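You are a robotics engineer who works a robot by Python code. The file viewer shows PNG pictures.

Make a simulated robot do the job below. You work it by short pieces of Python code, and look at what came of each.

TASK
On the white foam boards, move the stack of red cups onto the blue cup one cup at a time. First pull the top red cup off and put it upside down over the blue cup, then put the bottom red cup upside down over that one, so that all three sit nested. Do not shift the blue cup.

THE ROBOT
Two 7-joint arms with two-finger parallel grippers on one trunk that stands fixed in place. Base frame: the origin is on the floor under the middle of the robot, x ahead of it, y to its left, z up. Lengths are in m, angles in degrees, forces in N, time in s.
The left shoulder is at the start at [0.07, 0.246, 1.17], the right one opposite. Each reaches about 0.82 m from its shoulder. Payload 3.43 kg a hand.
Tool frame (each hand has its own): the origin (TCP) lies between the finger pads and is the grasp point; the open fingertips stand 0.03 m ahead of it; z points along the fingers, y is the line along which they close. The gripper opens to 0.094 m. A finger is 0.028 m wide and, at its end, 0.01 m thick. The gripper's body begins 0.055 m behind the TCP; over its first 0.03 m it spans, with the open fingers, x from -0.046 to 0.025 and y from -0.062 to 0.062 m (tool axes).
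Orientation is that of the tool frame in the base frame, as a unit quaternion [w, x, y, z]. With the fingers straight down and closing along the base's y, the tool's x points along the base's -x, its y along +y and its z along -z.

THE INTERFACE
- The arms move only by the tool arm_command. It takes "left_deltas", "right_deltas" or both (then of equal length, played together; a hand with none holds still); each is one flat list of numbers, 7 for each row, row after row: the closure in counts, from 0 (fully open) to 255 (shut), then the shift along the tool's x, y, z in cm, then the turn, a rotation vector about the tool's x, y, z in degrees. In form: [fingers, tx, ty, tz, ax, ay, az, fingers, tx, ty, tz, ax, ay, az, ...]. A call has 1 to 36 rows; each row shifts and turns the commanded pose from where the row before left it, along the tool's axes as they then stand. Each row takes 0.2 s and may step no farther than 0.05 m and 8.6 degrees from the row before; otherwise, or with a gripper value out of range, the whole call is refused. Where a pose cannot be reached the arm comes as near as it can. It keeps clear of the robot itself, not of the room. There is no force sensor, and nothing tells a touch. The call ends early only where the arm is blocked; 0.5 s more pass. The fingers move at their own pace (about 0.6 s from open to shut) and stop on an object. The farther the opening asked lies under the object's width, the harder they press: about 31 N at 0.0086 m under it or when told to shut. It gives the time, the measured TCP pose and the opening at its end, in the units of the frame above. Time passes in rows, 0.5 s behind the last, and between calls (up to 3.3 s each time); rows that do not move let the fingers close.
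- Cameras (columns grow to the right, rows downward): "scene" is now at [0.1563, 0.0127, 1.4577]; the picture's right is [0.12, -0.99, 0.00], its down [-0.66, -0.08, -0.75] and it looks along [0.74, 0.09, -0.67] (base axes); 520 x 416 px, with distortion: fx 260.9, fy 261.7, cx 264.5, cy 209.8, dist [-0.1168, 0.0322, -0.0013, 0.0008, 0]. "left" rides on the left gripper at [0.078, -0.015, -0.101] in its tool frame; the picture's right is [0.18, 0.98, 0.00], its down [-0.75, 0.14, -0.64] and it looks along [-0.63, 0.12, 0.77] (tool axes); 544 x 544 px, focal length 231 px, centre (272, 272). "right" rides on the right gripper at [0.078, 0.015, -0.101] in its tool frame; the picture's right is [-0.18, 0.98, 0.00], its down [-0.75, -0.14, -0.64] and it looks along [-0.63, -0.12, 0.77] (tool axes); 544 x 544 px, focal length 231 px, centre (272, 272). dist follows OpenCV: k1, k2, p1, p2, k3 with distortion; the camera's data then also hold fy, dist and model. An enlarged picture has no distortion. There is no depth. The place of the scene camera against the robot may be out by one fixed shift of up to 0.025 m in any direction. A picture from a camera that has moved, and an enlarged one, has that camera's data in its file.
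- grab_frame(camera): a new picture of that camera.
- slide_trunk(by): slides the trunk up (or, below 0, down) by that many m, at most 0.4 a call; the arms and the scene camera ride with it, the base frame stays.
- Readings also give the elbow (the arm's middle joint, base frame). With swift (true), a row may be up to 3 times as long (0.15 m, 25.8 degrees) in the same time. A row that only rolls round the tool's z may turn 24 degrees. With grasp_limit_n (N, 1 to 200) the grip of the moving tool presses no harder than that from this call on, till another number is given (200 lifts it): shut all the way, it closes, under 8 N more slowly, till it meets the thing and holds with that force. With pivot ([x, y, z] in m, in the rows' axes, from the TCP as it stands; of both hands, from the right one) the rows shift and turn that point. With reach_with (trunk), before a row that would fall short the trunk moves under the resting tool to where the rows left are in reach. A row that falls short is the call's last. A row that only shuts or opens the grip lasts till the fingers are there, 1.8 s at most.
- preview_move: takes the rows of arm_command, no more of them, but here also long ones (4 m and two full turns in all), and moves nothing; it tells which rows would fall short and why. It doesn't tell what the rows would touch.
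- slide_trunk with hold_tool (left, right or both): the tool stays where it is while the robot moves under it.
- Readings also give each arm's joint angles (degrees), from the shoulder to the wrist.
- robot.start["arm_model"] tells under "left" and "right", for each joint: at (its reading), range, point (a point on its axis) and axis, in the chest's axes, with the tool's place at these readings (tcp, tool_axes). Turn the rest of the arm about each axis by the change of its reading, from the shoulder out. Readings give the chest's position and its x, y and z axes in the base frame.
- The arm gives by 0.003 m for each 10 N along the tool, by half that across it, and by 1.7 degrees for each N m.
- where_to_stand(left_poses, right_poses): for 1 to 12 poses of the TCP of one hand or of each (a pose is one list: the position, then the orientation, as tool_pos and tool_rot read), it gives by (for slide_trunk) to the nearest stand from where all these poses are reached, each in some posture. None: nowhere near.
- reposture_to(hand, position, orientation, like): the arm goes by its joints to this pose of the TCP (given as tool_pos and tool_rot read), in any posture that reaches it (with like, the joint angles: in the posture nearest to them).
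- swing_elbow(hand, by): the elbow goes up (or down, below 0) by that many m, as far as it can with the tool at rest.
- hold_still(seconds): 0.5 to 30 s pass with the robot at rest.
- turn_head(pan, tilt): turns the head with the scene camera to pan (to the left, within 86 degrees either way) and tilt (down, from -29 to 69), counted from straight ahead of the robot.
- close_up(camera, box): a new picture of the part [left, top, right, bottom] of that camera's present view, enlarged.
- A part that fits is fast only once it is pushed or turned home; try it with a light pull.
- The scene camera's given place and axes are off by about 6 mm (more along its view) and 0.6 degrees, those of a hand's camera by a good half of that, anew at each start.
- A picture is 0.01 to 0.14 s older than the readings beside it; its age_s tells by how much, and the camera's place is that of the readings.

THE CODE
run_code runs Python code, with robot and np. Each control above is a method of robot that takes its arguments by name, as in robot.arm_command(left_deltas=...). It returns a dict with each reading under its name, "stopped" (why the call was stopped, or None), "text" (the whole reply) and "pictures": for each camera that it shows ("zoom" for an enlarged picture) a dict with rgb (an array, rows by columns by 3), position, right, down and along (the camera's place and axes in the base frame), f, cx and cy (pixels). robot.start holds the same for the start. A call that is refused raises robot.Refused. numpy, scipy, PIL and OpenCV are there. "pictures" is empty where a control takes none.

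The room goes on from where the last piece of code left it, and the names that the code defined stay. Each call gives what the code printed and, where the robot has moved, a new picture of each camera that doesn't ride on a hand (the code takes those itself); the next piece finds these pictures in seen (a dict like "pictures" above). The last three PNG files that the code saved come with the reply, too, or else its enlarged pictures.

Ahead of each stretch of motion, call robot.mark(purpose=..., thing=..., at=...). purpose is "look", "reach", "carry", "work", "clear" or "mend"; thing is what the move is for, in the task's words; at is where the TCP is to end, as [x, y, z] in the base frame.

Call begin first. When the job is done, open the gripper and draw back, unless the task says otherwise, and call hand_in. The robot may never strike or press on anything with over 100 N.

Request:
begin()

```text
The code runs in /workdir/runs/start0.
t: 0.0
left_tool_pos: [0.5258, 0.2613, 1.3745]
left_tool_rot: [0.0, 0.0, 1.0, 0.0]
left_opening: 0.0938
left_joint angles: [153.9, 0.9, -1.7, 42.8, 122.5, 144.5, 120.6]
left_elbow: [0.2257, 0.2485, 1.418]
right_tool_pos: [0.5147, -0.1526, 1.3755]
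right_tool_rot: [0.0, 0.001, 1.0, 0.0]
right_opening: 0.0939
right_joint angles: [153.2, 0.6, 24.4, 43.7, 110.2, 145.0, 139.6]
right_elbow: [0.226, -0.2383, 1.4179]
trunk travel left (down, up): [-0.75, 0.09]
chest position: [0.0009, -0.0003, 1.1695]
chest axes: [[1.0, -0.0002, -0.0001], [0.0002, 1.0, 0.0], [0.0001, 0.0, 1.0]]
head pan, tilt: [6.8, 41.7]
at 0 s; pictures: scene
```

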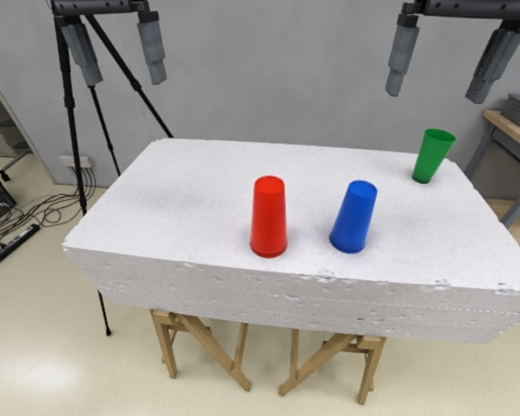

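```python
import numpy as np, json
from PIL import Image
print(robot.start.keys())
for k,v in robot.start.items():
    if k not in('pictures',): print(k, v)
p=robot.start['pictures']['scene']
print({k:v for k,v in p.items() if k!='rgb'})
z=robot.close_up(camera='scene', box=[230,160,400,280])
print(z['text'])
zp=z['pictures']['zoom']; print({k:v for k,v in zp.items() if k!='rgb'})
Image.fromarray(zp['rgb']).save('z0.png')
for c in ['left','right']:
    r=robot.grab_frame(camera=c); print(r['text'])
    pp=r['pictures'][c]; print({k:v for k,v in pp.items() if k!='rgb'})
    Image.fromarray(pp['rgb']).save(c+'0.png')
```

```text
dict_keys(['stopped', 'text', 't', 'left_tool_pos', 'left_tool_rot', 'left_opening', 'left_joint angles', 'left_elbow', 'right_tool_pos', 'right_tool_rot', 'right_opening', 'right_joint angles', 'right_elbow', 'trunk travel left (down, up)', 'chest position', 'chest axes', 'head pan, tilt', 'pictures', 'arm_model'])
stopped None
text t: 0.0
left_tool_pos: [0.5258, 0.2613, 1.3745]
left_tool_rot: [0.0, 0.0, 1.0, 0.0]
left_opening: 0.0938
left_joint angles: [153.9, 0.9, -1.7, 42.8, 122.5, 144.5, 120.6]
left_elbow: [0.2257, 0.2485, 1.418]
right_tool_pos: [0.5147, -0.1526, 1.3755]
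right_tool_rot: [0.0, 0.001, 1.0, 0.0]
right_opening: 0.0939
right_joint angles: [153.2, 0.6, 24.4, 43.7, 110.2, 145.0, 139.6]
right_elbow: [0.226, -0.2383, 1.4179]
trunk travel left (down, up): [-0.75, 0.09]
chest position: [0.0009, -0.0003, 1.1695]
chest axes: [[1.0, -0.0002, -0.0001], [0.0002, 1.0, 0.0], [0.0001, 0.0, 1.0]]
head pan, tilt: [6.8, 41.7]
t 0.0
left_tool_pos [0.5258, 0.2613, 1.3745]
left_tool_rot [0.0, 0.0, 1.0, 0.0]
left_opening 0.0938
left_joint angles [153.9, 0.9, -1.7, 42.8, 122.5, 144.5, 120.6]
left_elbow [0.2257, 0.2485, 1.418]
right_tool_pos [0.5147, -0.1526, 1.3755]
right_tool_rot [0.0, 0.001, 1.0, 0.0]
right_opening 0.0939
right_joint angles [153.2, 0.6, 24.4, 43.7, 110.2, 145.0, 139.6]
right_elbow [0.226, -0.2383, 1.4179]
trunk travel left (down, up) [-0.75, 0.09]
chest position [0.0009, -0.0003, 1.1695]
chest axes [[1.0, -0.0002, -0.0001], [0.0002, 1.0, 0.0], [0.0001, 0.0, 1.0]]
head pan, tilt [6.8, 41.7]
arm_model {'left': {'at': [153.94, 0.93, -1.68, 42.8, 122.5, 144.51, 120.64], 'range': [[-66.0, 170.0], [-23.0, 147.0], [-147.0, 147.0], [2.0, 144.0], [-164.0, 164.0], [-164.0, 164.0], [-172.0, 172.0]], 'point': [[0.0698, 0.177, 0.0001], [0.0698, 0.2462, 0.0001], [0.108, 0.2477, 0.0781], [0.2236, 0.2518, 0.2472], [0.3127, 0.2549, 0.3134], [0.5247, 0.2622, 0.3954], [0.5247, 0.2622, 0.3404]], 'axis': [[0.0, -1.0, 0.0], [-0.8984, 0.0, 0.4391], [-0.4391, -0.0163, -0.8983], [-0.0335, 0.9994, -0.0017], [-0.9322, -0.0318, -0.3606], [-0.7451, 0.4414, 0.5], [-0.0003, -0.0001, 1.0]], 'slides': [False, False, False, False, False, False, False], 'tcp': [0.5247, 0.2622, 0.2054], 'tool_axes': [[-1.0, 0.0001, -0.0003], [0.0001, 1.0, 0.0001], [0.0003, 0.0001, -1.0]]}, 'right': {'at': [153.22, 0.55, 24.35, 43.7, 110.22, 145.01, 139.58], 'range': [[-66.0, 170.0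], [-23.0, 147.0], [-147.0, 147.0], [2.0, 144.0], [-164.0, 164.0], [-164.0, 164.0], [-172.0, 172.0]], 'point': [[0.0698, -0.1771, 0.0001], [0.0698, -0.2463, 0.0001], [0.109, -0.2472, 0.0776], [0.2244, -0.2369, 0.2465], [0.3113, -0.2162, 0.3125], [0.5134, -0.153, 0.3954], [0.5134, -0.153, 0.3404]], 'axis': [[0.0, -1.0, 0.0], [0.8928, 0.0, -0.4504], [0.4504, -0.0097, 0.8928], [-0.3642, 0.911, 0.1936], [0.8888, 0.2779, 0.3645], [0.5617, 0.6593, -0.4999], [0.0004, 0.0001, -1.0]], 'slides': [False, False, False, False, False, False, False], 'tcp': [0.5135, -0.153, 0.2054], 'tool_axes': [[-1.0, 0.0001, -0.0004], [0.0001, 1.0, 0.0001], [0.0004, 0.0001, -1.0]]}}
{'position': array([0.1563, 0.0127, 1.4577]), 'right': array([ 0.1185, -0.993 ,  0.    ]), 'down': array([-0.6607, -0.0789, -0.7465]), 'along': array([ 0.7412,  0.0885, -0.6654]), 'f': 260.9, 'cx': 264.5, 'cy': 209.8, 'fy': 261.7, 'dist': array([-0.1168,  0.0322, -0.0013,  0.0008,  0.    ]), 'model': 'radial', 'age_s': 0.035}
2.96 times; it has an f, cx and cy of its own
{'position': array([0.1563, 0.0127, 1.4577]), 'right': array([ 0.1185, -0.993 ,  0.    ]), 'down': array([-0.6607, -0.0789, -0.7465]), 'along': array([ 0.7412,  0.0885, -0.6654]), 'f': 771.7, 'cx': 103.2, 'cy': 176.6, 'age_s': 0.035}
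taken
{'position': array([0.4476, 0.2475, 1.4774]), 'right': array([-1.844e-01,  9.829e-01, -1.000e-04]), 'down': array([0.7536, 0.1414, 0.6419]), 'along': array([ 0.631 ,  0.1183, -0.7668]), 'f': 230.8, 'cx': 272.0, 'cy': 272.0, 'age_s': 0.041}
taken
{'position': array([ 0.4364, -0.1392,  1.4753]), 'right': array([0.1853, 0.9827, 0.    ]), 'down': array([ 0.7537, -0.1421,  0.6417]), 'along': array([ 0.6306, -0.1189, -0.767 ]), 'f': 230.8, 'cx': 272.0, 'cy': 272.0, 'age_s': 0.036}
at 0 s; pictures: z0.png, left0.png, right0.png
```

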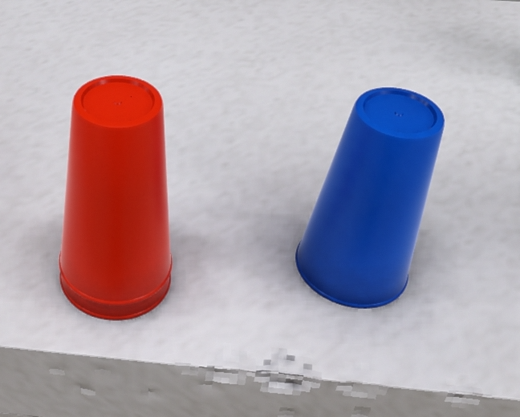

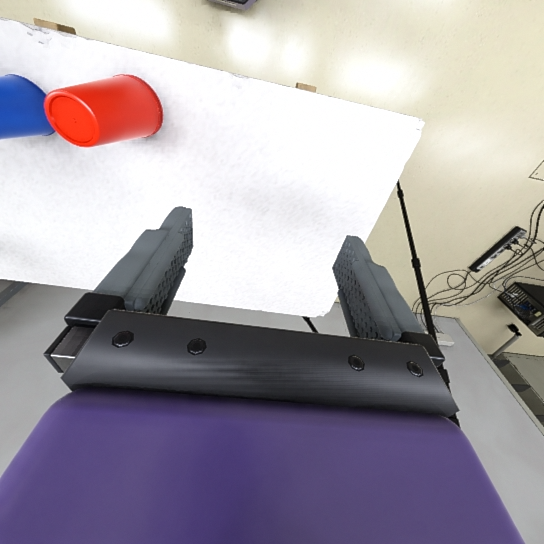

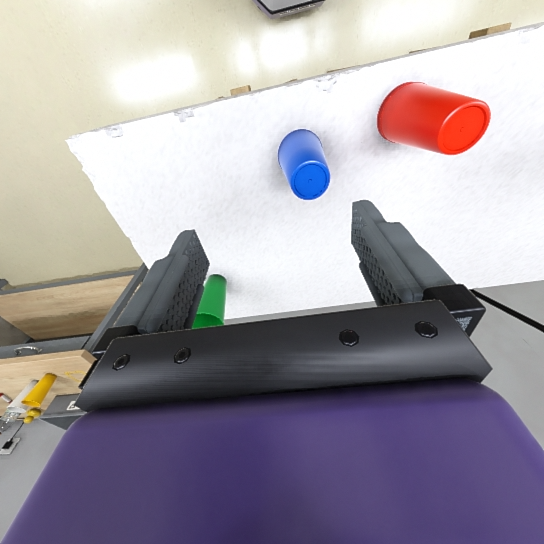

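```python
pics={}
def zoom(cam,box,name):
    z=robot.close_up(camera=cam, box=box)
    p=z['pictures']['zoom']; pics[name]=p
    Image.fromarray(p['rgb']).save(name+'.png')
    print(name,p['rgb'].shape,{k:v for k,v in p.items() if k!='rgb'})
    return p
zoom('scene',[215,170,325,262],'s_red')
zoom('right',[370,55,500,185],'r_red')
zoom('left',[35,45,170,180],'l_red')
```

```text
s_red (417, 520, 3) {'position': array([0.1563, 0.0127, 1.4577]), 'right': array([ 0.1185, -0.993 ,  0.    ]), 'down': array([-0.6607, -0.0789, -0.7465]), 'along': array([ 0.7412,  0.0885, -0.6654]), 'f': 1175.0, 'cx': 234.7, 'cy': 180.1, 'age_s': 0.035}
r_red (544, 544, 3) {'position': array([ 0.4364, -0.1392,  1.4753]), 'right': array([0.1853, 0.9827, 0.    ]), 'down': array([ 0.7537, -0.1421,  0.6417]), 'along': array([ 0.6306, -0.1189, -0.767 ]), 'f': 965.8, 'cx': -410.1, 'cy': 908.1, 'age_s': 0.036}
l_red (544, 544, 3) {'position': array([0.4476, 0.2475, 1.4774]), 'right': array([-1.844e-01,  9.829e-01, -1.000e-04]), 'down': array([0.7536, 0.1414, 0.6419]), 'along': array([ 0.631 ,  0.1183, -0.7668]), 'f': 930.0, 'cx': 955.0, 'cy': 914.7, 'age_s': 0.041}
at 0 s; pictures: s_red.png, r_red.png, l_red.png
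```

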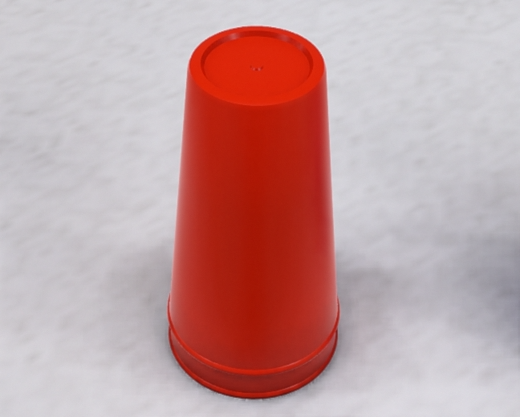

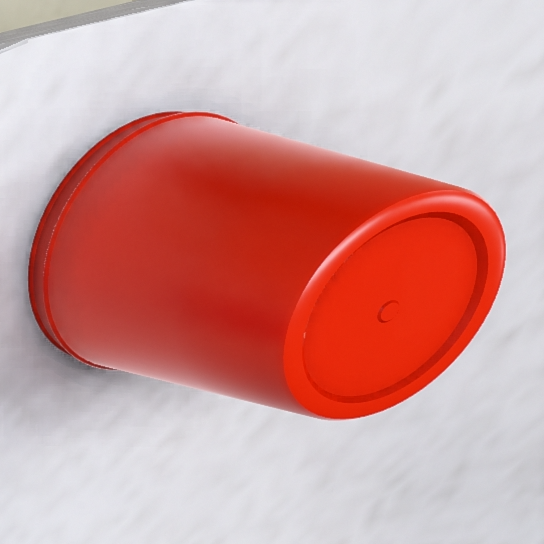

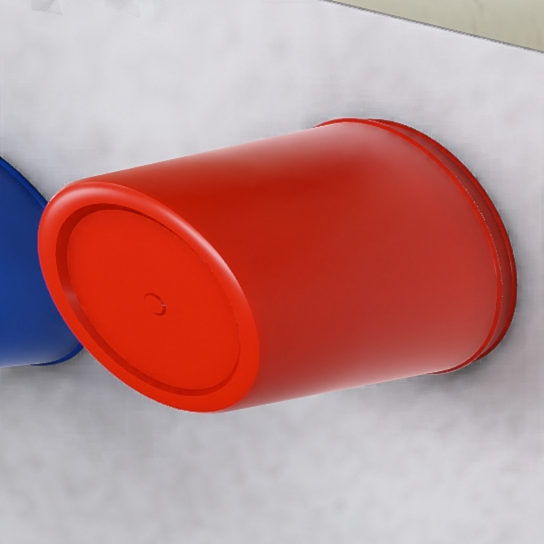

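```python
zoom('scene',[300,170,410,262],'s_blue')
zoom('right',[255,115,355,215],'r_blue')
zoom('left',[0,55,100,155],'l_blue')
```

```text
s_blue (417, 520, 3) {'position': array([0.1563, 0.0127, 1.4577]), 'right': array([ 0.1185, -0.993 ,  0.    ]), 'down': array([-0.6607, -0.0789, -0.7465]), 'along': array([ 0.7412,  0.0885, -0.6654]), 'f': 1141.9, 'cx': -149.3, 'cy': 179.4, 'age_s': 0.035}
r_blue (544, 544, 3) {'position': array([ 0.4364, -0.1392,  1.4753]), 'right': array([0.1853, 0.9827, 0.    ]), 'down': array([ 0.7537, -0.1421,  0.6417]), 'along': array([ 0.6306, -0.1189, -0.767 ]), 'f': 1255.5, 'cx': 92.5, 'cy': 854.1, 'age_s': 0.036}
l_blue (544, 544, 3) {'position': array([0.4476, 0.2475, 1.4774]), 'right': array([-1.844e-01,  9.829e-01, -1.000e-04]), 'down': array([0.7536, 0.1414, 0.6419]), 'along': array([ 0.631 ,  0.1183, -0.7668]), 'f': 1255.5, 'cx': 1479.7, 'cy': 1180.5, 'age_s': 0.041}
at 0 s; pictures: s_blue.png, r_blue.png, l_blue.png
```

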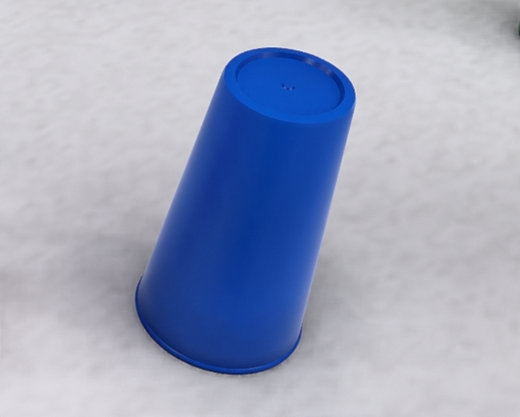

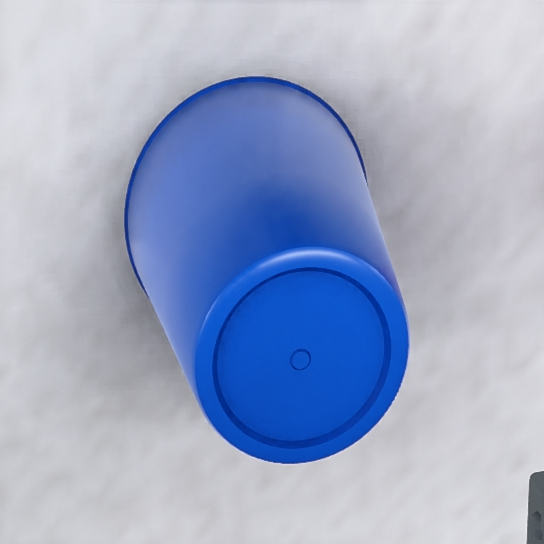

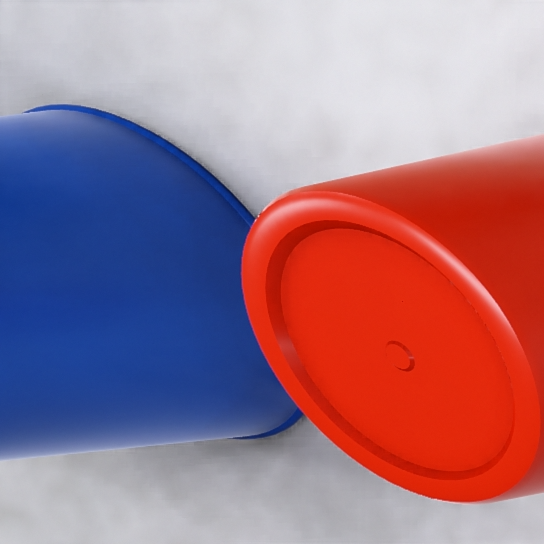

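```python
def ray(p,u,v):
    d=p['along']+p['right']*(u-p['cx'])/p['f']+p['down']*(v-p['cy'])/p.get('fy',p['f'])
    return p['position'],d/np.linalg.norm(d)
def tri(rs):
    A=np.zeros((3,3));b=np.zeros(3)
    for o,d in rs:
        M=np.eye(3)-np.outer(d,d);A+=M;b+=M@o
    x=np.linalg.solve(A,b)
    return x,[np.round((np.eye(3)-np.outer(d,d))@(x-o),4) for o,d in rs]
def proj(p,X):
    X=np.atleast_2d(X)-p['position']
    z=X@p['along']
    return np.stack([p['cx']+p['f']*(X@p['right'])/z,p['cy']+p.get('fy',p['f'])*(X@p['down'])/z],1)
R=[ray(pics['s_red'],257,68),ray(pics['r_red'],388,311),ray(pics['l_red'],155,304)]
print(tri(R)); print(tri(R[1:]));print(tri(R[:2]))
B=[ray(pics['s_blue'],288,87),ray(pics['r_blue'],300,359)]
print(tri(B))
```

```text
(array([0.51615871, 0.04946985, 1.19227117]), [array([-0.0003,  0.0023, -0.0001]), array([ 0.0025, -0.0012, -0.0001]), array([-0.0022, -0.0011,  0.0002])])
(array([0.51602398, 0.05112005, 1.19222861]), [array([ 0.0022, -0.    ,  0.0006]), array([-0.0022,  0.    , -0.0006])])
(array([0.51222355, 0.04729624, 1.19613011]), [array([0.0003, 0.0006, 0.0005]), array([-0.0003, -0.0006, -0.0005])])
(array([ 0.53830494, -0.11372807,  1.18453564]), [array([0.0016, 0.0028, 0.0008]), array([-0.0016, -0.0028, -0.0008])])
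at 0 s; pictures: none, as the robot has not moved
```

```python
import cv2
from scipy.optimize import least_squares
from scipy.spatial.transform import Rotation as Rot
def mask_of(rgb,col):
    a=rgb.astype(float)
    if col=='red': s=(a[...,0]-np.maximum(a[...,1],a[...,2]))/(a.sum(2)/3+20); m=s>0.22
    else: s=(a[...,2]-np.maximum(a[...,0],a[...,1]))/(a.sum(2)/3+20); m=s>0.17
    m=cv2.morphologyEx(m.astype(np.uint8),cv2.MORPH_CLOSE,np.ones((3,3),np.uint8))
    cs,_=cv2.findContours(m,cv2.RETR_EXTERNAL,cv2.CHAIN_APPROX_NONE)
    c=max(cs,key=cv2.contourArea)[:,0,:].astype(float)
    return c
cont={}
ims=[]
for n,col in [('s_red','red'),('r_red','red'),('l_red','red'),('s_blue','blue'),('r_blue','blue')]:
    c=mask_of(pics[n]['rgb'],col); cont[n]=c
    im=pics[n]['rgb'].copy()
    for u,v in c.astype(int): im[v,u]=[0,255,0]
    ims.append(cv2.resize(im,(520,520)) if False else cv2.copyMakeBorder(im,0,544-im.shape[0],0,544-im.shape[1],cv2.BORDER_CONSTANT))
ims.append(np.zeros_like(ims[0]))
Image.fromarray(np.vstack([np.hstack(ims[:3]),np.hstack(ims[3:])])).save('cont.png')
```

```text
at 0 s; pictures: cont.png
```

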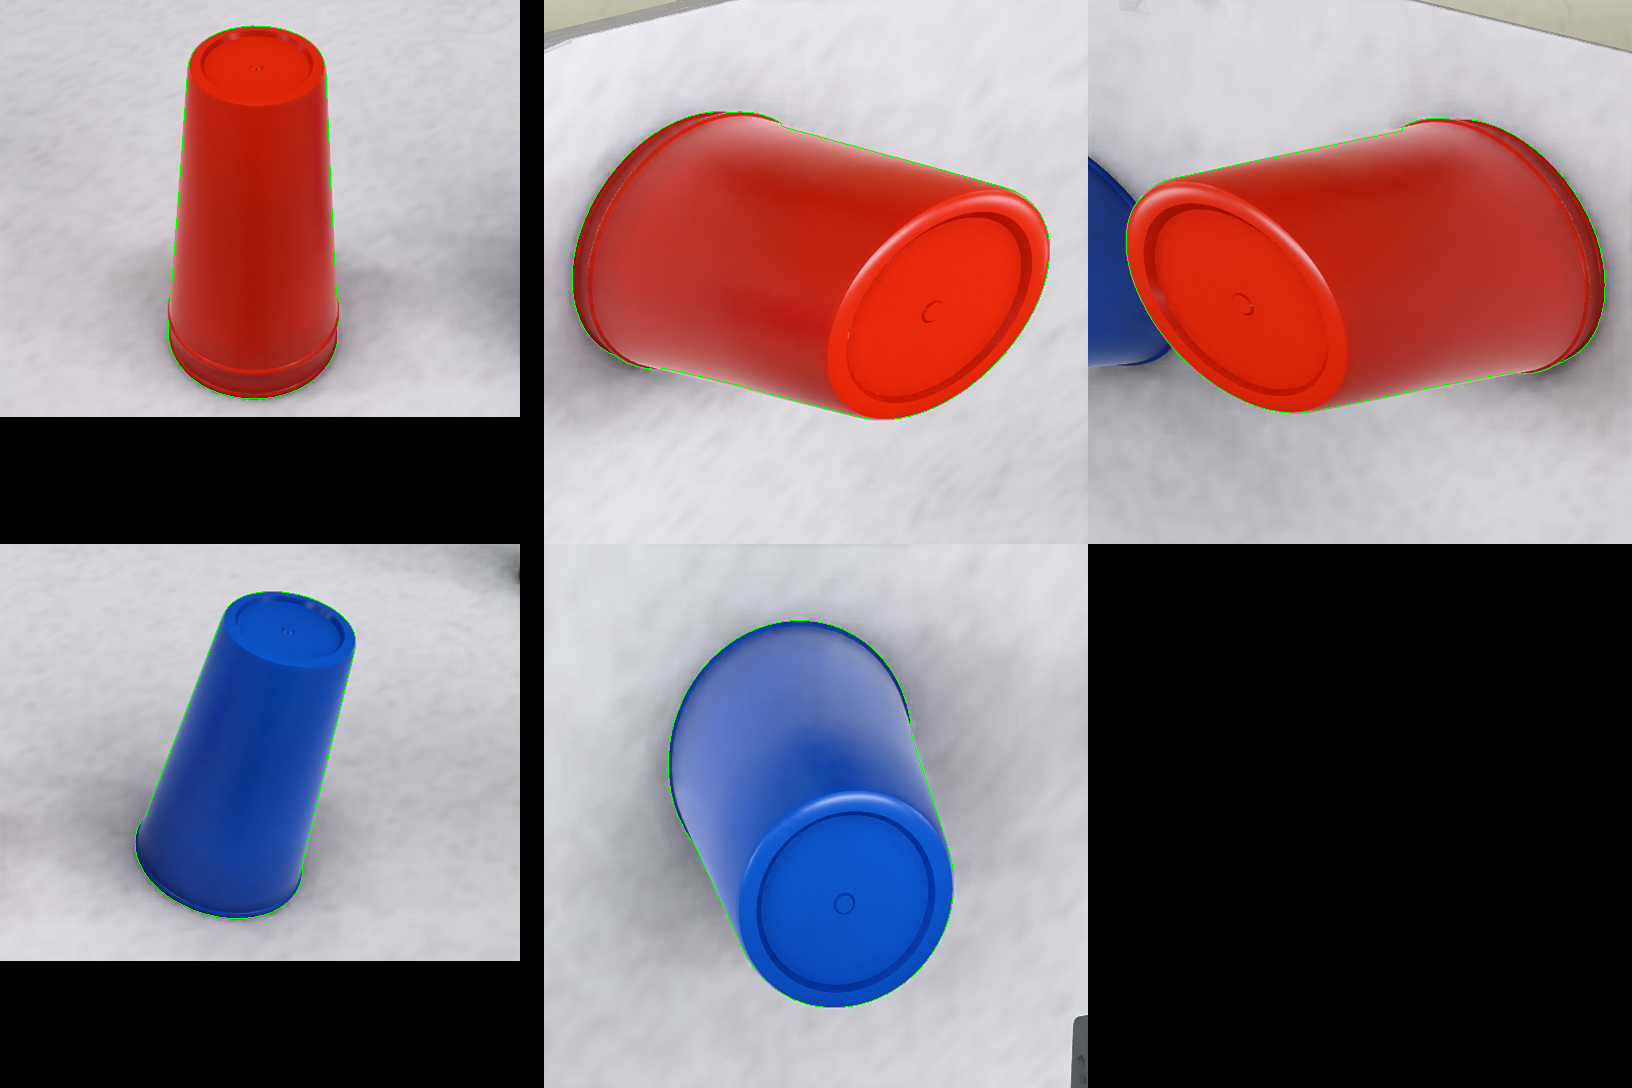

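```python
from scipy.spatial import ConvexHull
th=np.linspace(0,2*np.pi,90,endpoint=False)
def circ(c,z,r): return np.stack([c[0]+r*np.cos(th),c[1]+r*np.sin(th),np.full_like(th,z)],1)
def sd_hull(P,Q):
    h=ConvexHull(P); return (Q@h.equations[:,:2].T+h.equations[:,2]).max(1)
def adj(p,e):
    q=dict(p); R=Rot.from_rotvec(e[3:6]).as_matrix()
    q['position']=p['position']+e[:3]
    for k in('right','down','along'): q[k]=R@p[k]
    return q
def cup_sd(p,c,z0,H,rt,rb,rr,Q):
    body=np.vstack([circ(c,z0+H,rt-0.0015),circ(c,z0+H-0.002,rt),circ(c,z0,rb)])
    rim=np.vstack([circ(c,z0+0.0003,rr),circ(c,z0+0.0017,rr)])
    return np.minimum(sd_hull(proj(p,body),Q),sd_hull(proj(p,rim),Q))
def res(x,detail=False):
    cr=x[0:2];cb=x[2:4];z0,H,rt,rb,rr,dz=x[4:10]
    E={'s':x[10:16],'r':x[16:22],'l':x[22:28]}
    out=[]
    for n,Q in cont.items():
        p=adj(pics[n],E[n[0]]);Q=Q[::6]+0.5
        if 'red' in n: d=np.minimum(cup_sd(p,cr,z0,H,rt,rb,rr,Q),cup_sd(p,cr,z0+dz,H,rt,rb,rr,Q))
        else: d=cup_sd(p,cb,z0,H,rt,rb,rr,Q)
        d=d+0.5
        if detail: print(n,d.std().round(2),d.mean().round(2))
        out.append(d/2.0)
    out.append(E['s'][:3]/0.012);out.append(E['s'][3:]/np.radians(0.5))
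    for k in 'rl': out.append(E[k][:3]/0.0025);out.append(E[k][3:]/np.radians(0.3))
    return np.concatenate(out)
x0=np.r_[0.516,0.05,0.538,-0.114,1.03,0.15,0.028,0.04,0.042,0.012,np.zeros(18)]
s=least_squares(res,x0,x_scale=0.001,loss='soft_l1',diff_step=None)
np.set_printoptions(precision=4,suppress=True,linewidth=150)
print(s.x[:10]);print(s.x[10:].reshape(3,6));res(s.x,True)
cov=np.linalg.inv(s.jac.T@s.jac);print(np.sqrt(np.diag(cov))[:10])
fit0=s.x.copy()
```

```text
[ 0.5151  0.051   0.5434 -0.1092  1.0503  0.1338  0.0249  0.0374 -0.0366  0.0147]
[[ 0.0131  0.0051 -0.0074  0.001  -0.0008 -0.0004]
 [ 0.0013 -0.0005  0.0013  0.0058 -0.0012 -0.001 ]
 [-0.0019  0.0003 -0.0009 -0.0075  0.0004 -0.0018]]
s_red 0.7 0.14
r_red 1.27 -0.15
l_red 1.29 -0.07
s_blue 0.67 -0.22
r_blue 0.83 0.2
Traceback (most recent call last):
  File "code6", line 34, in <module>
    cov=np.linalg.inv(s.jac.T@s.jac);print(np.sqrt(np.diag(cov))[:10])
numpy.linalg.LinAlgError: Singular matrix
at 0 s; pictures: none, as the robot has not moved
```

```python
x0=s.x.copy();x0[7]=0.0362;x0[8]=0.038
s=least_squares(res,x0,x_scale=0.001,loss='soft_l1')
print(s.x[:10]);print(s.x[10:].reshape(3,6));res(s.x,True)
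cov=np.linalg.pinv(s.jac.T@s.jac);print(np.sqrt(np.diag(cov))[:10])
fit0=s.x.copy()
```

```text
[ 0.5149  0.0511  0.5436 -0.1094  1.0491  0.133   0.0252  0.0366  0.0379  0.0152]
[[ 0.0122  0.005  -0.0087  0.0011 -0.0015 -0.0001]
 [ 0.0014 -0.0005  0.0013  0.0043  0.0004 -0.0005]
 [-0.0021  0.0003 -0.0009 -0.0053  0.0015 -0.0013]]
s_red 0.36 0.11
r_red 0.56 -0.13
l_red 0.58 -0.02
s_blue 0.41 0.11
r_blue 0.45 0.09
[0.0026 0.0019 0.0026 0.0024 0.0048 0.0014 0.0003 0.0004 0.0004 0.0003]
at 0 s; pictures: none, as the robot has not moved
```

```python
def Rq(q): return Rot.from_quat([q[1],q[2],q[3],q[0]])
RD=Rq([0,0,1,0])
cmd={'right':[np.array(robot.start['right_tool_pos'],float),Rq(robot.start['right_tool_rot'])],
     'left':[np.array(robot.start['left_tool_pos'],float),Rq(robot.start['left_tool_rot'])]}
def rows_for(hand,pts,grips,rots=None):
    p,R=cmd[hand]; rows=[]
    for i,q in enumerate(pts):
        Rn=R if rots is None else rots[i]
        d=R.inv().apply(np.array(q)-p)*100; a=np.degrees((R.inv()*Rn).as_rotvec())
        g=grips[i] if hasattr(grips,'__len__') else grips
        rows+= [float(g)]+[float(round(v,4)) for v in d]+[float(round(v,4)) for v in a]
        p=np.array(q,float);R=Rn
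    return rows,[p,R]
def go(hand,pts,grips,rots=None,**kw):
    rows,end=rows_for(hand,pts,grips,rots)
    r=robot.arm_command(**{hand+'_deltas':rows},**kw)
    cmd[hand]=end
    print('stopped',r['stopped'],'t',r['t'],'pos',r[hand+'_tool_pos'],'cmd',end[0],'rot',r[hand+'_tool_rot'],'open',r[hand+'_opening'],r[hand+'_joint angles'],'chest',r['chest position'])
    return r
def bez(ctrl,n,ease=True):
    from math import comb
    ctrl=np.array(ctrl,float);k=len(ctrl)-1
    t=np.linspace(0,1,400)
    P=sum(comb(k,i)*(t**i*(1-t)**(k-i))[:,None]*ctrl[i] for i in range(k+1))
    return along(P,n,ease)
def along(P,n,ease=True):
    L=np.r_[0,np.cumsum(np.linalg.norm(np.diff(P,axis=0),axis=1))]
    u=np.arange(1,n+1)/n
    if ease: u=0.35*u+0.65*(3*u**2-2*u**3)
    return np.stack([np.interp(u*L[-1],L,P[:,j]) for j in range(3)],1)
red=np.array([0.515,0.051]);blue=np.array([0.5436,-0.1094])
p0=cmd['right'][0]
path1=bez([p0,[0.515,-0.04,1.36],[0.515,0.051,1.33],[0.515,0.051,1.255]],9)
print(path1, np.linalg.norm(np.diff(np.vstack([p0,path1]),axis=0),axis=1))
allp=list(path1)+[[*red,1.182],[*red,1.335],[*blue,1.335],[*blue,1.182],[*blue,1.26],[*red,1.25],[*red,1.165],[*red,1.345],[*blue,1.345],[*blue,1.19],[*blue,1.33]]
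rows,_=rows_for('right',allp,0,[RD]*len(allp))
print(robot.preview_move(right_deltas=rows)['text'])
```

```text
[[ 0.5147 -0.137   1.3732]
 [ 0.5148 -0.112   1.369 ]
 [ 0.5149 -0.0804  1.3624]
 [ 0.5149 -0.0454  1.3526]
 [ 0.515  -0.0104  1.3385]
 [ 0.515   0.0201  1.3189]
 [ 0.515   0.0409  1.2944]
 [ 0.515   0.0496  1.2707]
 [ 0.515   0.051   1.255 ]] [0.0157 0.0254 0.0323 0.0364 0.0377 0.0363 0.0321 0.0253 0.0157]
right hand would fall short: row 11, 12, 17, 18 (row 11: the arm would meet the robot's body; short by 0.029 m and 0.0 degrees; another posture of the arm reaches the last pose; with reach_with the robot looks for a place from which the rows are in reach)
at 0 s; pictures: scene
```

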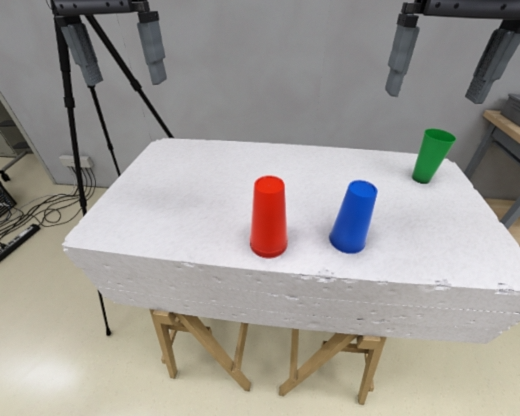

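```python
def dens(pts,step=0.035,start=None):
    out=[];p=np.array(start,float)
    for q in pts:
        q=np.array(q,float);n=max(1,int(np.ceil(np.linalg.norm(q-p)/step)))
        out+=[p+(q-p)*(i+1)/n for i in range(n)];p=q
    return out
def test(yaw=0,pitch=0,roll=0,dz=0,hand='right'):
    Rt=Rot.from_euler('z',yaw,degrees=True)*Rot.from_euler('x',roll,degrees=True)*Rot.from_euler('y',-pitch,degrees=True)*RD
    R0=cmd[hand][1]; rv=(Rt*R0.inv()).as_rotvec()
    pts=[[0.515,-0.02,1.335],[*red,1.255],[*red,1.182],[*red,1.325],[*blue,1.325],[*blue,1.182],[*blue,1.25],[*red,1.24],[*red,1.165],[*red,1.34],[*blue,1.34],[*blue,1.195],[*blue,1.30]]
    pts=[np.array(p)-[0,0,dz] for p in pts]
    rots=[Rot.from_rotvec(rv*0.6)*R0]+[Rt]*(len(pts)-1)
    rows,_=rows_for(hand,pts,0,rots)
    print(dict(yaw=yaw,pitch=pitch,roll=roll,dz=dz),robot.preview_move(**{hand+'_deltas':rows})['text'])
for kw in [{},dict(yaw=30),dict(yaw=-30),dict(yaw=60),dict(yaw=90),dict(pitch=15),dict(pitch=30),dict(pitch=20,yaw=30),dict(pitch=30,yaw=30),dict(dz=0.04),dict(dz=0.08)]:
    test(**kw)
```

```text
{'yaw': 0, 'pitch': 0, 'roll': 0, 'dz': 0} right hand would fall short: row 4, 10, 11 (row 4: joint 6 at its end (1 is at the shoulder); short by 0.019 m and 0.0 degrees; another posture of the arm reaches the last pose; with reach_with the robot looks for a place from which the rows are in reach)
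{'yaw': 30, 'pitch': 0, 'roll': 0, 'dz': 0} right hand would fall short: row 4, 10, 11 (row 4: the arm would meet the robot's body; short by 0.024 m and 0.0 degrees; another posture of the arm reaches the last pose; with reach_with the robot looks for a place from which the rows are in reach)
{'yaw': -30, 'pitch': 0, 'roll': 0, 'dz': 0} right hand would fall short: row 2, 3, 4, 5, 6, 7, 8, 9, 10, 11, 12, 13 (row 2: the arm would meet the robot's body; short by 0.105 m and 12.0 degrees; another posture of the arm reaches the last pose; with reach_with the robot looks for a place from which the rows are in reach)
{'yaw': 60, 'pitch': 0, 'roll': 0, 'dz': 0} right hand would fall short: row 4, 10, 11 (row 4: the arm would meet the robot's body; short by 0.024 m and 0.0 degrees; another posture of the arm reaches the last pose; with reach_with the robot looks for a place from which the rows are in reach)
{'yaw': 90, 'pitch': 0, 'roll': 0, 'dz': 0} right hand would fall short: row 4, 10, 11 (row 4: the arm would meet the robot's body; short by 0.035 m and 0.0 degrees; another posture of the arm reaches the last pose; with reach_with the robot looks for a place from which the rows are in reach)
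{'yaw': 0, 'pitch': 15, 'roll': 0, 'dz': 0} every row is in reach
{'yaw': 0, 'pitch': 30, 'roll': 0, 'dz': 0} every row is in reach
{'yaw': 30, 'pitch': 20, 'roll': 0, 'dz': 0} every row is in reach
{'yaw': 30, 'pitch': 30, 'roll': 0, 'dz': 0} every row is in reach
{'yaw': 0, 'pitch': 0, 'roll': 0, 'dz': 0.04} every row is in reach
{'yaw': 0, 'pitch': 0, 'roll': 0, 'dz': 0.08} every row is in reach
at 0 s; pictures: scene
```

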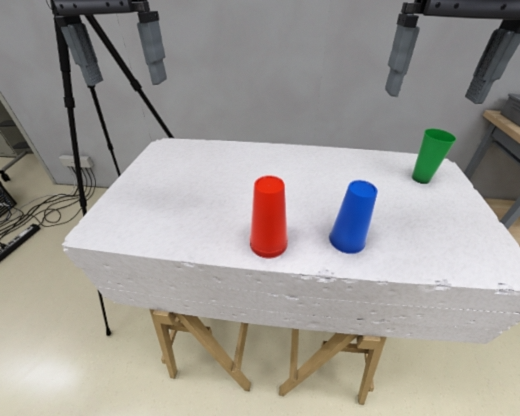

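```python
RG=Rot.from_euler('y',-20,degrees=True)*RD
print(RG.as_matrix())
off=-RG.apply([0,0,0.02])     # TCP relative to the pad point that lies on the cup's axis
def tcp(xy,zpad): return np.array([xy[0],xy[1],zpad])+off
top_red=1.197
pre=tcp(red,top_red+0.035); print(pre, tcp(red,top_red-0.03))
p0=cmd['right'][0];R0=cmd['right'][1]
path1=bez([p0,[0.508,-0.05,1.35],pre+[-0.003,0,0.06],pre],9)
rv=(RG*R0.inv()).as_rotvec()
fr=[0.12,0.3,0.5,0.68,0.82,0.92,0.98,1,1]
rots=[Rot.from_rotvec(rv*f)*R0 for f in fr]
allp=list(path1)+[tcp(red,top_red-0.03),tcp(red,1.315),tcp(blue,1.315),tcp(blue,1.167),tcp(blue,1.24),tcp(red,1.23),tcp(red,1.152),tcp(red,1.33),tcp(blue,1.33),tcp(blue,1.182),tcp(blue,1.30)]
rows,_=rows_for('right',allp,0,rots+[RG]*(len(allp)-9))
pv=robot.preview_move(right_deltas=rows)['text'];print(pv)
if 'every row' in pv:
    robot.mark(purpose='reach',thing='top red cup',at=[float(v) for v in tcp(red,top_red-0.03)])
    r=go('right',path1,0,rots)
    g=robot.grab_frame(camera='right')['pictures']['right'];pics['r1_full']=g
    Image.fromarray(g['rgb']).save('r1.png');print({k:v for k,v in g.items() if k!='rgb'})
    r1=r
```

```text
[[-0.9397  0.      0.342 ]
 [ 0.      1.      0.    ]
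 [-0.342   0.     -0.9397]]
[0.5082 0.051  1.2508] [0.5082 0.051  1.1858]
every row is in reach
stopped None t 3.2 pos [0.5054, 0.0513, 1.2517] cmd [0.5082 0.051  1.2508] rot [0.175, 0.001, 0.985, 0.001] open 0.0939 [101.3, -1.9, 122.7, 71.6, -3.0, 161.8, 173.6] chest [0.0009, -0.0003, 1.17]
{'position': array([0.3987, 0.0668, 1.3193]), 'right': array([0.1746, 0.9825, 0.0654]), 'down': array([ 0.4863, -0.1438,  0.8619]), 'along': array([ 0.8561, -0.1186, -0.5029]), 'f': 230.8, 'cx': 272.0, 'cy': 272.0, 'age_s': 0.023}
at 3 s; pictures: scene, r1.png
```

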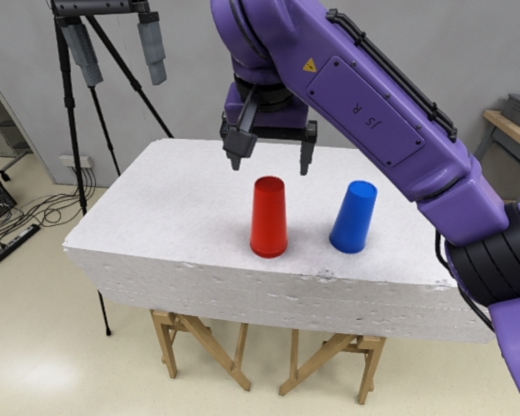

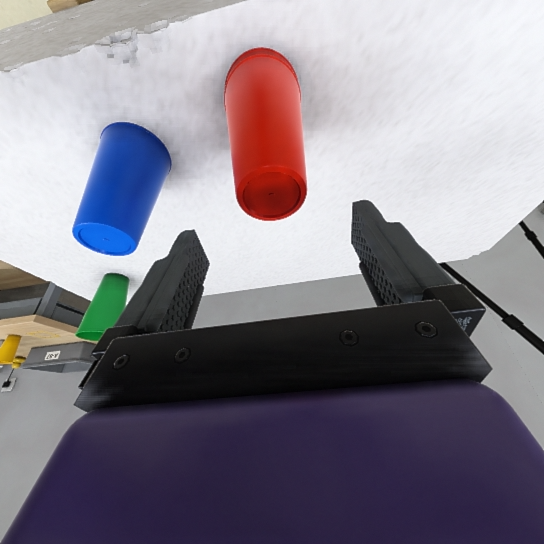

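```python
zoom('right',[170,35,365,230],'r_red1')
zoom('right',[50,115,200,265],'r_blue1')
zoom('scene',[205,100,335,204],'s_hand1')
print(r1['text'])
allp=[tcp(red,top_red-0.03),tcp(red,1.315),tcp(blue,1.315),tcp(blue,1.167),tcp(blue,1.24),tcp(red,1.23),tcp(red,1.152),tcp(red,1.33),tcp(blue,1.33),tcp(blue,1.182),tcp(blue,1.30)]
rows,_=rows_for('right',allp,0,[RG]*len(allp))
pv=robot.preview_move(right_deltas=rows);print(pv['text'],pv.keys())
```

```text
r_red1 (544, 544, 3) {'position': array([0.3987, 0.0668, 1.3193]), 'right': array([0.1746, 0.9825, 0.0654]), 'down': array([ 0.4863, -0.1438,  0.8619]), 'along': array([ 0.8561, -0.1186, -0.5029]), 'f': 643.8, 'cx': 284.6, 'cy': 661.2, 'age_s': 0.023}
r_blue1 (544, 544, 3) {'position': array([0.3987, 0.0668, 1.3193]), 'right': array([0.1746, 0.9825, 0.0654]), 'down': array([ 0.4863, -0.1438,  0.8619]), 'along': array([ 0.8561, -0.1186, -0.5029]), 'f': 837.0, 'cx': 805.1, 'cy': 569.4, 'age_s': 0.023}
s_hand1 (417, 520, 3) {'position': array([0.1563, 0.0127, 1.4582]), 'right': array([ 0.1186, -0.9929,  0.    ]), 'down': array([-0.6607, -0.0789, -0.7465]), 'along': array([ 0.7412,  0.0886, -0.6654]), 'f': 1016.3, 'cx': 237.8, 'cy': 438.9, 'age_s': 0.023}
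t: 3.2
left_tool_pos: [0.526, 0.2613, 1.3744]
left_tool_rot: [0.0, 0.0, 1.0, 0.0]
left_opening: 0.0938
left_joint angles: [154.0, 1.0, -1.6, 42.9, 122.6, 144.3, 120.9]
left_elbow: [0.221, 0.2523, 1.4178]
right_tool_pos: [0.5054, 0.0513, 1.2517]
right_tool_rot: [0.175, 0.001, 0.985, 0.001]
right_opening: 0.0939
right_joint angles: [101.3, -1.9, 122.7, 71.6, -3.0, 161.8, 173.6]
right_elbow: [0.3527, -0.2122, 1.241]
right joints allow a turn about the tool's z of: [0.0, -360.0]
trunk travel left (down, up): [-0.75, 0.09]
chest position: [0.0009, -0.0003, 1.17]
chest axes: [[1.0, 0.0, -0.0002], [0.0, 1.0, 0.0], [0.0002, 0.0, 1.0]]
head pan, tilt: [6.8, 41.7]
every row is in reach dict_keys(['stopped', 'text', 'every row is in reach', 'pictures'])
at 3 s; pictures: scene, r_red1.png, r_blue1.png, s_hand1.png
```

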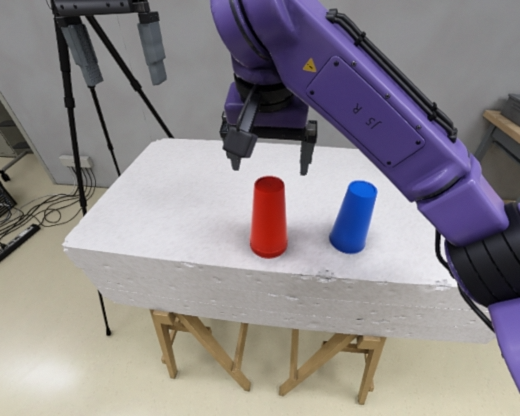

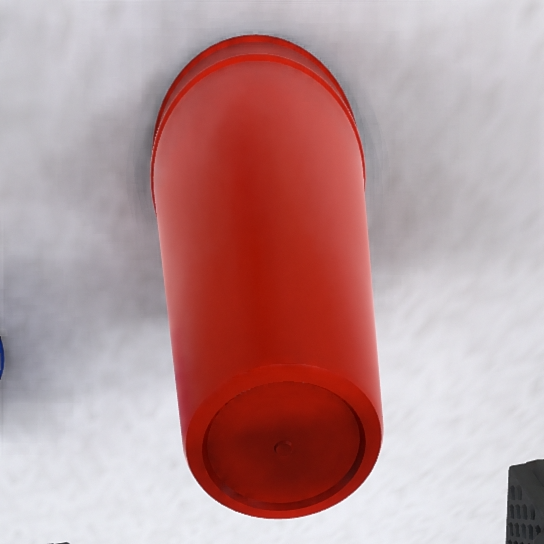

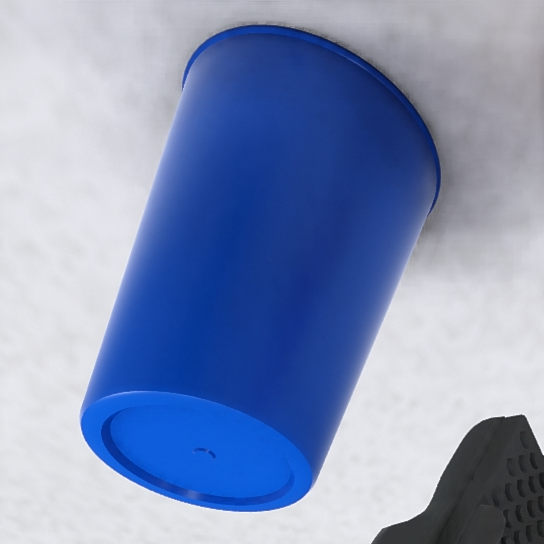

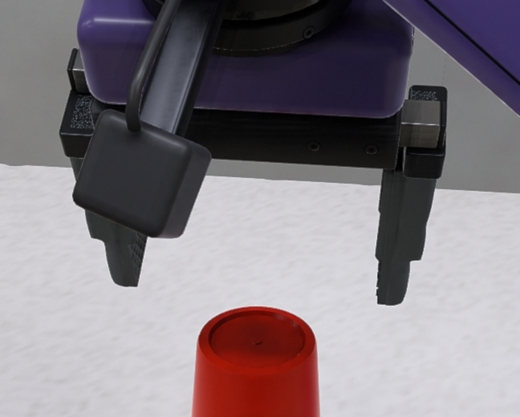

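```python
AM=robot.start['arm_model']
def fk(hand,q,chest=np.array([0.0009,-0.0003,1.17])):
    m=AM[hand];R=np.eye(3);t=np.zeros(3);el=None
    for i in range(7):
        a=np.array(m['axis'][i]);a/=np.linalg.norm(a);p=np.array(m['point'][i])
        if i==3: el=R@p+t+chest
        Ri=Rot.from_rotvec(a*np.radians(q[i]-m['at'][i])).as_matrix()
        t=t+R@(p-Ri@p);R=R@Ri
    return R@np.array(m['tcp'])+t+chest, R@np.array(m['tool_axes']).T, el
q1=np.array(r1['right_joint angles']);print(fk('right',q1))
def ik(hand,p,R,elz,q0):
    def f(q):
        a,b,e=fk(hand,q)
        return np.r_[(a-p)*100,Rot.from_matrix(b@R.as_matrix().T).as_rotvec()*30,(e[2]-elz)*30]
    s=least_squares(f,q0);return s.x,s.cost
def RG_(yaw,pitch): return Rot.from_euler('z',yaw,degrees=True)*Rot.from_euler('y',-pitch,degrees=True)*RD
np.set_printoptions(precision=1)
for yaw,pitch in [(0,20),(25,20),(25,30),(40,30),(40,40)]:
    R=RG_(yaw,pitch);print(yaw,pitch)
    for nm,xy,z in [('red lo',red,1.16),('red hi',red,1.325),('blue hi',blue,1.325),('blue lo',blue,1.17)]:
        s_=''
        for elz in (1.2,1.27,1.34):
            q,c=ik('right',np.array([*xy,z])-R.apply([0,0,0.02]),R,elz,q1)
            s_+=f' | {elz} {np.round(q).astype(int)} {"BAD" if c>1e-3 else ""}'
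        print('  ',nm,s_)
np.set_printoptions(precision=4)
```

```text
(array([0.5057, 0.0513, 1.2516]), array([[-0.9392,  0.001 ,  0.3433],
       [ 0.0013,  1.    ,  0.0006],
       [-0.3433,  0.001 , -0.9392]]), array([ 0.3505, -0.2122,  1.2423]))
0 20
   red lo  | 1.2 [ 93   3 118  81   7 148 190]  | 1.27 [109   8  99  81  46 122 211]  | 1.34 [127   7  78  81  77 100 220] 
   red hi  | 1.2 [113  -9 129  52 -23 180 146] BAD | 1.27 [115  -9 127  50 -21 180 145] BAD | 1.34 [125  -5 107  49  33 145 179] 
   blue hi  | 1.2 [111  18 123  70 -12 180 139] BAD | 1.27 [113  18 121  69 -10 180 139] BAD | 1.34 [127  22  98  68  46 139 175] 
   blue lo  | 1.2 [ 93  29 118  95  20 143 183]  | 1.27 [112  34  95  95  53 118 201]  | 1.34 [133  32  69  95  79  97 208] 
25 20
   red lo  | 1.2 [ 93   8 117  85  26 133 178]  | 1.27 [109  13  98  85  57 110 193]  | 1.34 [127  13  77  85  86  90 199] 
   red hi  | 1.2 [107  -8 138  57 -26 180 123] BAD | 1.27 [109  -8 137  55 -25 180 123] BAD | 1.34 [124   1 106  54  50 133 166] 
   blue hi  | 1.2 [106  18 132  71 -12 180 115] BAD | 1.27 [108  18 130  69 -10 180 115] BAD | 1.34 [128  26  95  69  62 129 158] 
   blue lo  | 1.2 [ 94  34 118  95  37 130 167]  | 1.27 [114  38  93  95  65 107 179]  | 1.34 [135  35  66  95  90  88 183] 
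25 30
   red lo  | 1.2 [ 94  14 114  96  30 120 191]  | 1.27 [110  18  97  96  55 100 204]  | 1.34 [128  18  77  96  79  81 210] 
   red hi  | 1.2 [ 99  -8 144  71 -38 180 124] BAD | 1.27 [106  -1 133  69   5 150 157]  | 1.34 [124   9 104  69  57 118 181] 
   blue hi  | 1.2 [ 97  18 143  82 -23 180 116] BAD | 1.27 [108  27 125  81  30 140 155]  | 1.34 [131  33  91  81  72 111 171] 
   blue lo  | 1.2 [ 94  41 115 105  44 113 180]  | 1.27 [116  45  89 105  67  93 189]  | 1.34 [139  40  63 105  89  75 193] 
40 30
   red lo  | 1.2 [ 94  18 114  96  42 110 180]  | 1.27 [110  22  95  96  66  91 190]  | 1.34 [129  21  75  96  89  73 194] 
   red hi  | 1.2 [ 96  -9 151  71 -38 180 109] BAD | 1.27 [106   2 132  70  22 139 152]  | 1.34 [125  12 102  70  69 110 170] 
   blue hi  | 1.2 [ 95  17 148  79 -21 180 102] BAD | 1.27 [109  29 124  78  42 133 145]  | 1.34 [132  35  88  78  83 106 156] 
   blue lo  | 1.2 [ 94  43 115 103  55 107 166]  | 1.27 [117  47  87 103  78  88 173]  | 1.34 [140  42  59 103 101  70 173] 
40 40
   red lo  | 1.2 [ 94  25 110 105  45  96 192]  | 1.27 [111  28  92 105  63  78 201]  | 1.34 [130  26  73 105  83  60 206] 
   red hi  | 1.2 [ 91  -6 151  82 -15 153 137]  | 1.27 [107  12 125  82  40 118 171]  | 1.34 [126  19  99  82  75  94 182] 
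   blue hi  | 1.2 [ 91  23 148  89  15 144 137]  | 1.27 [111  39 116  89  61 110 161]  | 1.34 [137  42  81  89  93  87 166] 
   blue lo  | 1.2 [ 96  51 111 110  62  89 175]  | 1.27 [122  53  81 110  81  71 181]  | 1.34 [146  46  53 110 102  54 180]
at 3 s; pictures: none, as the robot has not moved
```

```python
for yaw,pitch in [(45,20),(55,20),(55,25),(65,20)]:
    R=RG_(yaw,pitch);print(yaw,pitch)
    for nm,xy,z in [('red lo',red,1.16),('red hi',red,1.325),('blue hi',blue,1.325),('blue lo',blue,1.17)]:
        s_=''
        for elz in (1.15,1.22,1.28,1.34):
            q,c=ik('right',np.array([*xy,z])-R.apply([0,0,0.02]),R,elz,q1)
            s_+=f' | {elz} {np.round(q).astype(int)} {"BAD" if c>1e-3 else ""}'
        print('  ',nm,s_)
cont['r_red1']=mask_of(pics['r_red1']['rgb'],'red');cont['r_blue1']=mask_of(pics['r_blue1']['rgb'],'blue')
# hand camera errors live in the tool frame
Rtool={n:RD for n in pics}
for n in('r_red1','r_blue1','r1_full'): Rtool[n]=Rq(r1['right_tool_rot'])
def adjn(n,E):
    e=E[n[0]]
    if n[0]!='s': e=np.r_[Rtool[n].apply(e[:3]),Rtool[n].apply(e[3:])]
    return adj(pics[n],e)
def res(x,detail=False):
    cr=x[0:2];cb=x[2:4];z0,H,rt,rb,rr,dz=x[4:10]
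    E={'s':x[10:16],'r':x[16:22],'l':x[22:28]}
    out=[]
    for n,Q in cont.items():
        p=adjn(n,E);Q=Q[::6]+0.5
        if n.endswith('1'): p=adj(p,x[28:34])
        if 'red' in n: d=np.minimum(cup_sd(p,cr,z0,H,rt,rb,rr,Q),cup_sd(p,cr,z0+dz,H,rt,rb,rr,Q))
        else: d=cup_sd(p,cb,z0,H,rt,rb,rr,Q)
        d=d+0.5
        if detail: print(n,d.std().round(2),d.mean().round(2))
        out.append(d/2.0)
    out.append(E['s'][:3]/0.012);out.append(E['s'][3:]/np.radians(0.5))
    for k in 'rl': out.append(E[k][:3]/0.0025);out.append(E[k][3:]/np.radians(0.3))
    out.append(x[28:31]/0.0005);out.append(x[31:34]/np.radians(0.1))
    return np.concatenate(out)
x0=np.r_[fit0[:16],np.zeros(18)]
s=least_squares(res,x0,x_scale=0.001,loss='soft_l1')
print(s.x[:10]);print(s.x[10:].reshape(4,6));res(s.x,True)
cov=np.linalg.pinv(s.jac.T@s.jac);print(np.sqrt(np.diag(cov))[:10]);fit1=s.x.copy()
zoom('right',[150,190,240,280],'r_fa');zoom('right',[320,175,410,265],'r_fb')
```

```text
45 20
   red lo  | 1.15 [ 82   4 132  85   8 145 145]  | 1.22 [ 98  13 111  85  46 118 167]  | 1.28 [112  16  94  85  71 101 175]  | 1.34 [128  15  75  85  95  85 177] 
   red hi  | 1.15 [103  -8 144  59 -26 180 104] BAD | 1.22 [105  -8 143  56 -25 180 104] BAD | 1.28 [108  -7 138  54  -5 165 119]  | 1.34 [124   3 104  54  61 127 149] 
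   blue hi  | 1.15 [103  18 137  70 -10 180  96] BAD | 1.22 [105  18 135  67  -8 180  96] BAD | 1.28 [109  20 126  66  20 158 117]  | 1.34 [128  26  93  66  71 126 138] 
   blue lo  | 1.15 [ 81  28 135  93  19 146 133]  | 1.22 [ 99  38 110  93  55 118 153]  | 1.28 [117  40  87  93  78 101 159]  | 1.34 [136  36  63  93 100  85 159] 
55 20
   red lo  | 1.15 [ 82   4 132  84  13 143 137]  | 1.22 [ 98  14 111  84  51 116 157]  | 1.28 [112  17  93  84  75  99 164]  | 1.34 [128  15  74  84 100  83 165] 
   red hi  | 1.15 [103  -8 145  58 -25 180  95] BAD | 1.22 [105  -8 145  55 -24 180  94] BAD | 1.28 [108  -7 139  52  -1 163 111]  | 1.34 [124   3 103  53  65 126 139] 
   blue hi  | 1.15 [103  18 137  68  -7 180  87] BAD | 1.22 [105  18 135  65  -6 180  86] BAD | 1.28 [109  20 127  63  22 159 106]  | 1.34 [128  26  92  63  74 126 127] 
   blue lo  | 1.15 [ 81  28 136  91  22 145 123]  | 1.22 [ 99  38 110  91  59 117 142]  | 1.28 [118  40  86  91  81 100 147]  | 1.34 [136  36  62  91 104  85 146] 
55 25
   red lo  | 1.15 [ 82   9 130  89  24 131 148]  | 1.22 [ 98  18 110  89  56 107 163]  | 1.28 [113  21  92  89  78  91 169]  | 1.34 [129  19  73  89 101  76 169] 
   red hi  | 1.15 [ 98  -9 151  64 -30 180  95] BAD | 1.22 [100  -9 150  62 -29 180  95] BAD | 1.28 [108   0 132  60  26 143 132]  | 1.34 [125   9 101  60  73 116 147] 
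   blue hi  | 1.15 [ 98  17 145  72 -12 180  87] BAD | 1.22 [100  17 143  70 -11 180  87] BAD | 1.28 [110  25 122  69  43 141 122]  | 1.34 [130  30  89  69  83 116 133] 
   blue lo  | 1.15 [ 81  32 134  95  35 132 133]  | 1.22 [100  42 108  95  65 108 147]  | 1.28 [119  43  84  95  86  92 150]  | 1.34 [138  39  59  95 108  78 148] 
65 20
   red lo  | 1.15 [ 82   4 133  82  16 142 127]  | 1.22 [ 98  14 111  82  55 115 147]  | 1.28 [112  17  92  82  80  98 152]  | 1.34 [128  15  72  82 105  83 152] 
   red hi  | 1.15 [103  -8 147  56 -23 180  85] BAD | 1.22 [105  -8 146  53 -22 180  84] BAD | 1.28 [108  -7 141  50  -2 165  98]  | 1.34 [125   3 102  50  69 127 128] 
   blue hi  | 1.15 [103  18 137  65  -4 180  77] BAD | 1.22 [105  18 134  62  -3 180  76] BAD | 1.28 [109  19 128  60  19 163  92]  | 1.34 [128  25  91  60  76 128 114] 
   blue lo  | 1.15 [ 81  27 136  88  23 146 112]  | 1.22 [ 99  37 110  88  61 118 130]  | 1.28 [117  39  85  88  85 101 135]  | 1.34 [136  35  61  88 108  87 133] 
[ 0.5158  0.0508  0.5456 -0.1126  1.0399  0.1353  0.0257  0.0374  0.0386  0.0156]
[[ 0.0069  0.0029 -0.0104  0.0012 -0.0012  0.0032]
 [-0.0016 -0.0044 -0.0001 -0.0041  0.0006 -0.0028]
 [ 0.0026  0.0037  0.002   0.0052  0.0015  0.0011]
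 [ 0.0002 -0.0001  0.     -0.0005  0.0005 -0.0013]]
s_red 0.34 0.04
r_red 0.6 -0.2
l_red 0.61 -0.04
s_blue 0.37 0.08
r_blue 0.4 0.11
r_red1 0.46 0.14
r_blue1 0.47 -0.01
[0.0015 0.0044 0.0015 0.0044 0.0021 0.0004 0.0001 0.0001 0.0001 0.0002]
r_fa (544, 544, 3) {'position': array([0.3987, 0.0668, 1.3193]), 'right': array([0.1746, 0.9825, 0.0654]), 'down': array([ 0.4863, -0.1438,  0.8619]), 'along': array([ 0.8561, -0.1186, -0.5029]), 'f': 1395.0, 'cx': 737.4, 'cy': 495.6, 'age_s': 0.023}
r_fb (544, 544, 3) {'position': array([0.3987, 0.0668, 1.3193]), 'right': array([0.1746, 0.9825, 0.0654]), 'down': array([ 0.4863, -0.1438,  0.8619]), 'along': array([ 0.8561, -0.1186, -0.5029]), 'f': 1395.0, 'cx': -290.1, 'cy': 586.3, 'age_s': 0.023}
at 3 s; pictures: r_fa.png, r_fb.png
```

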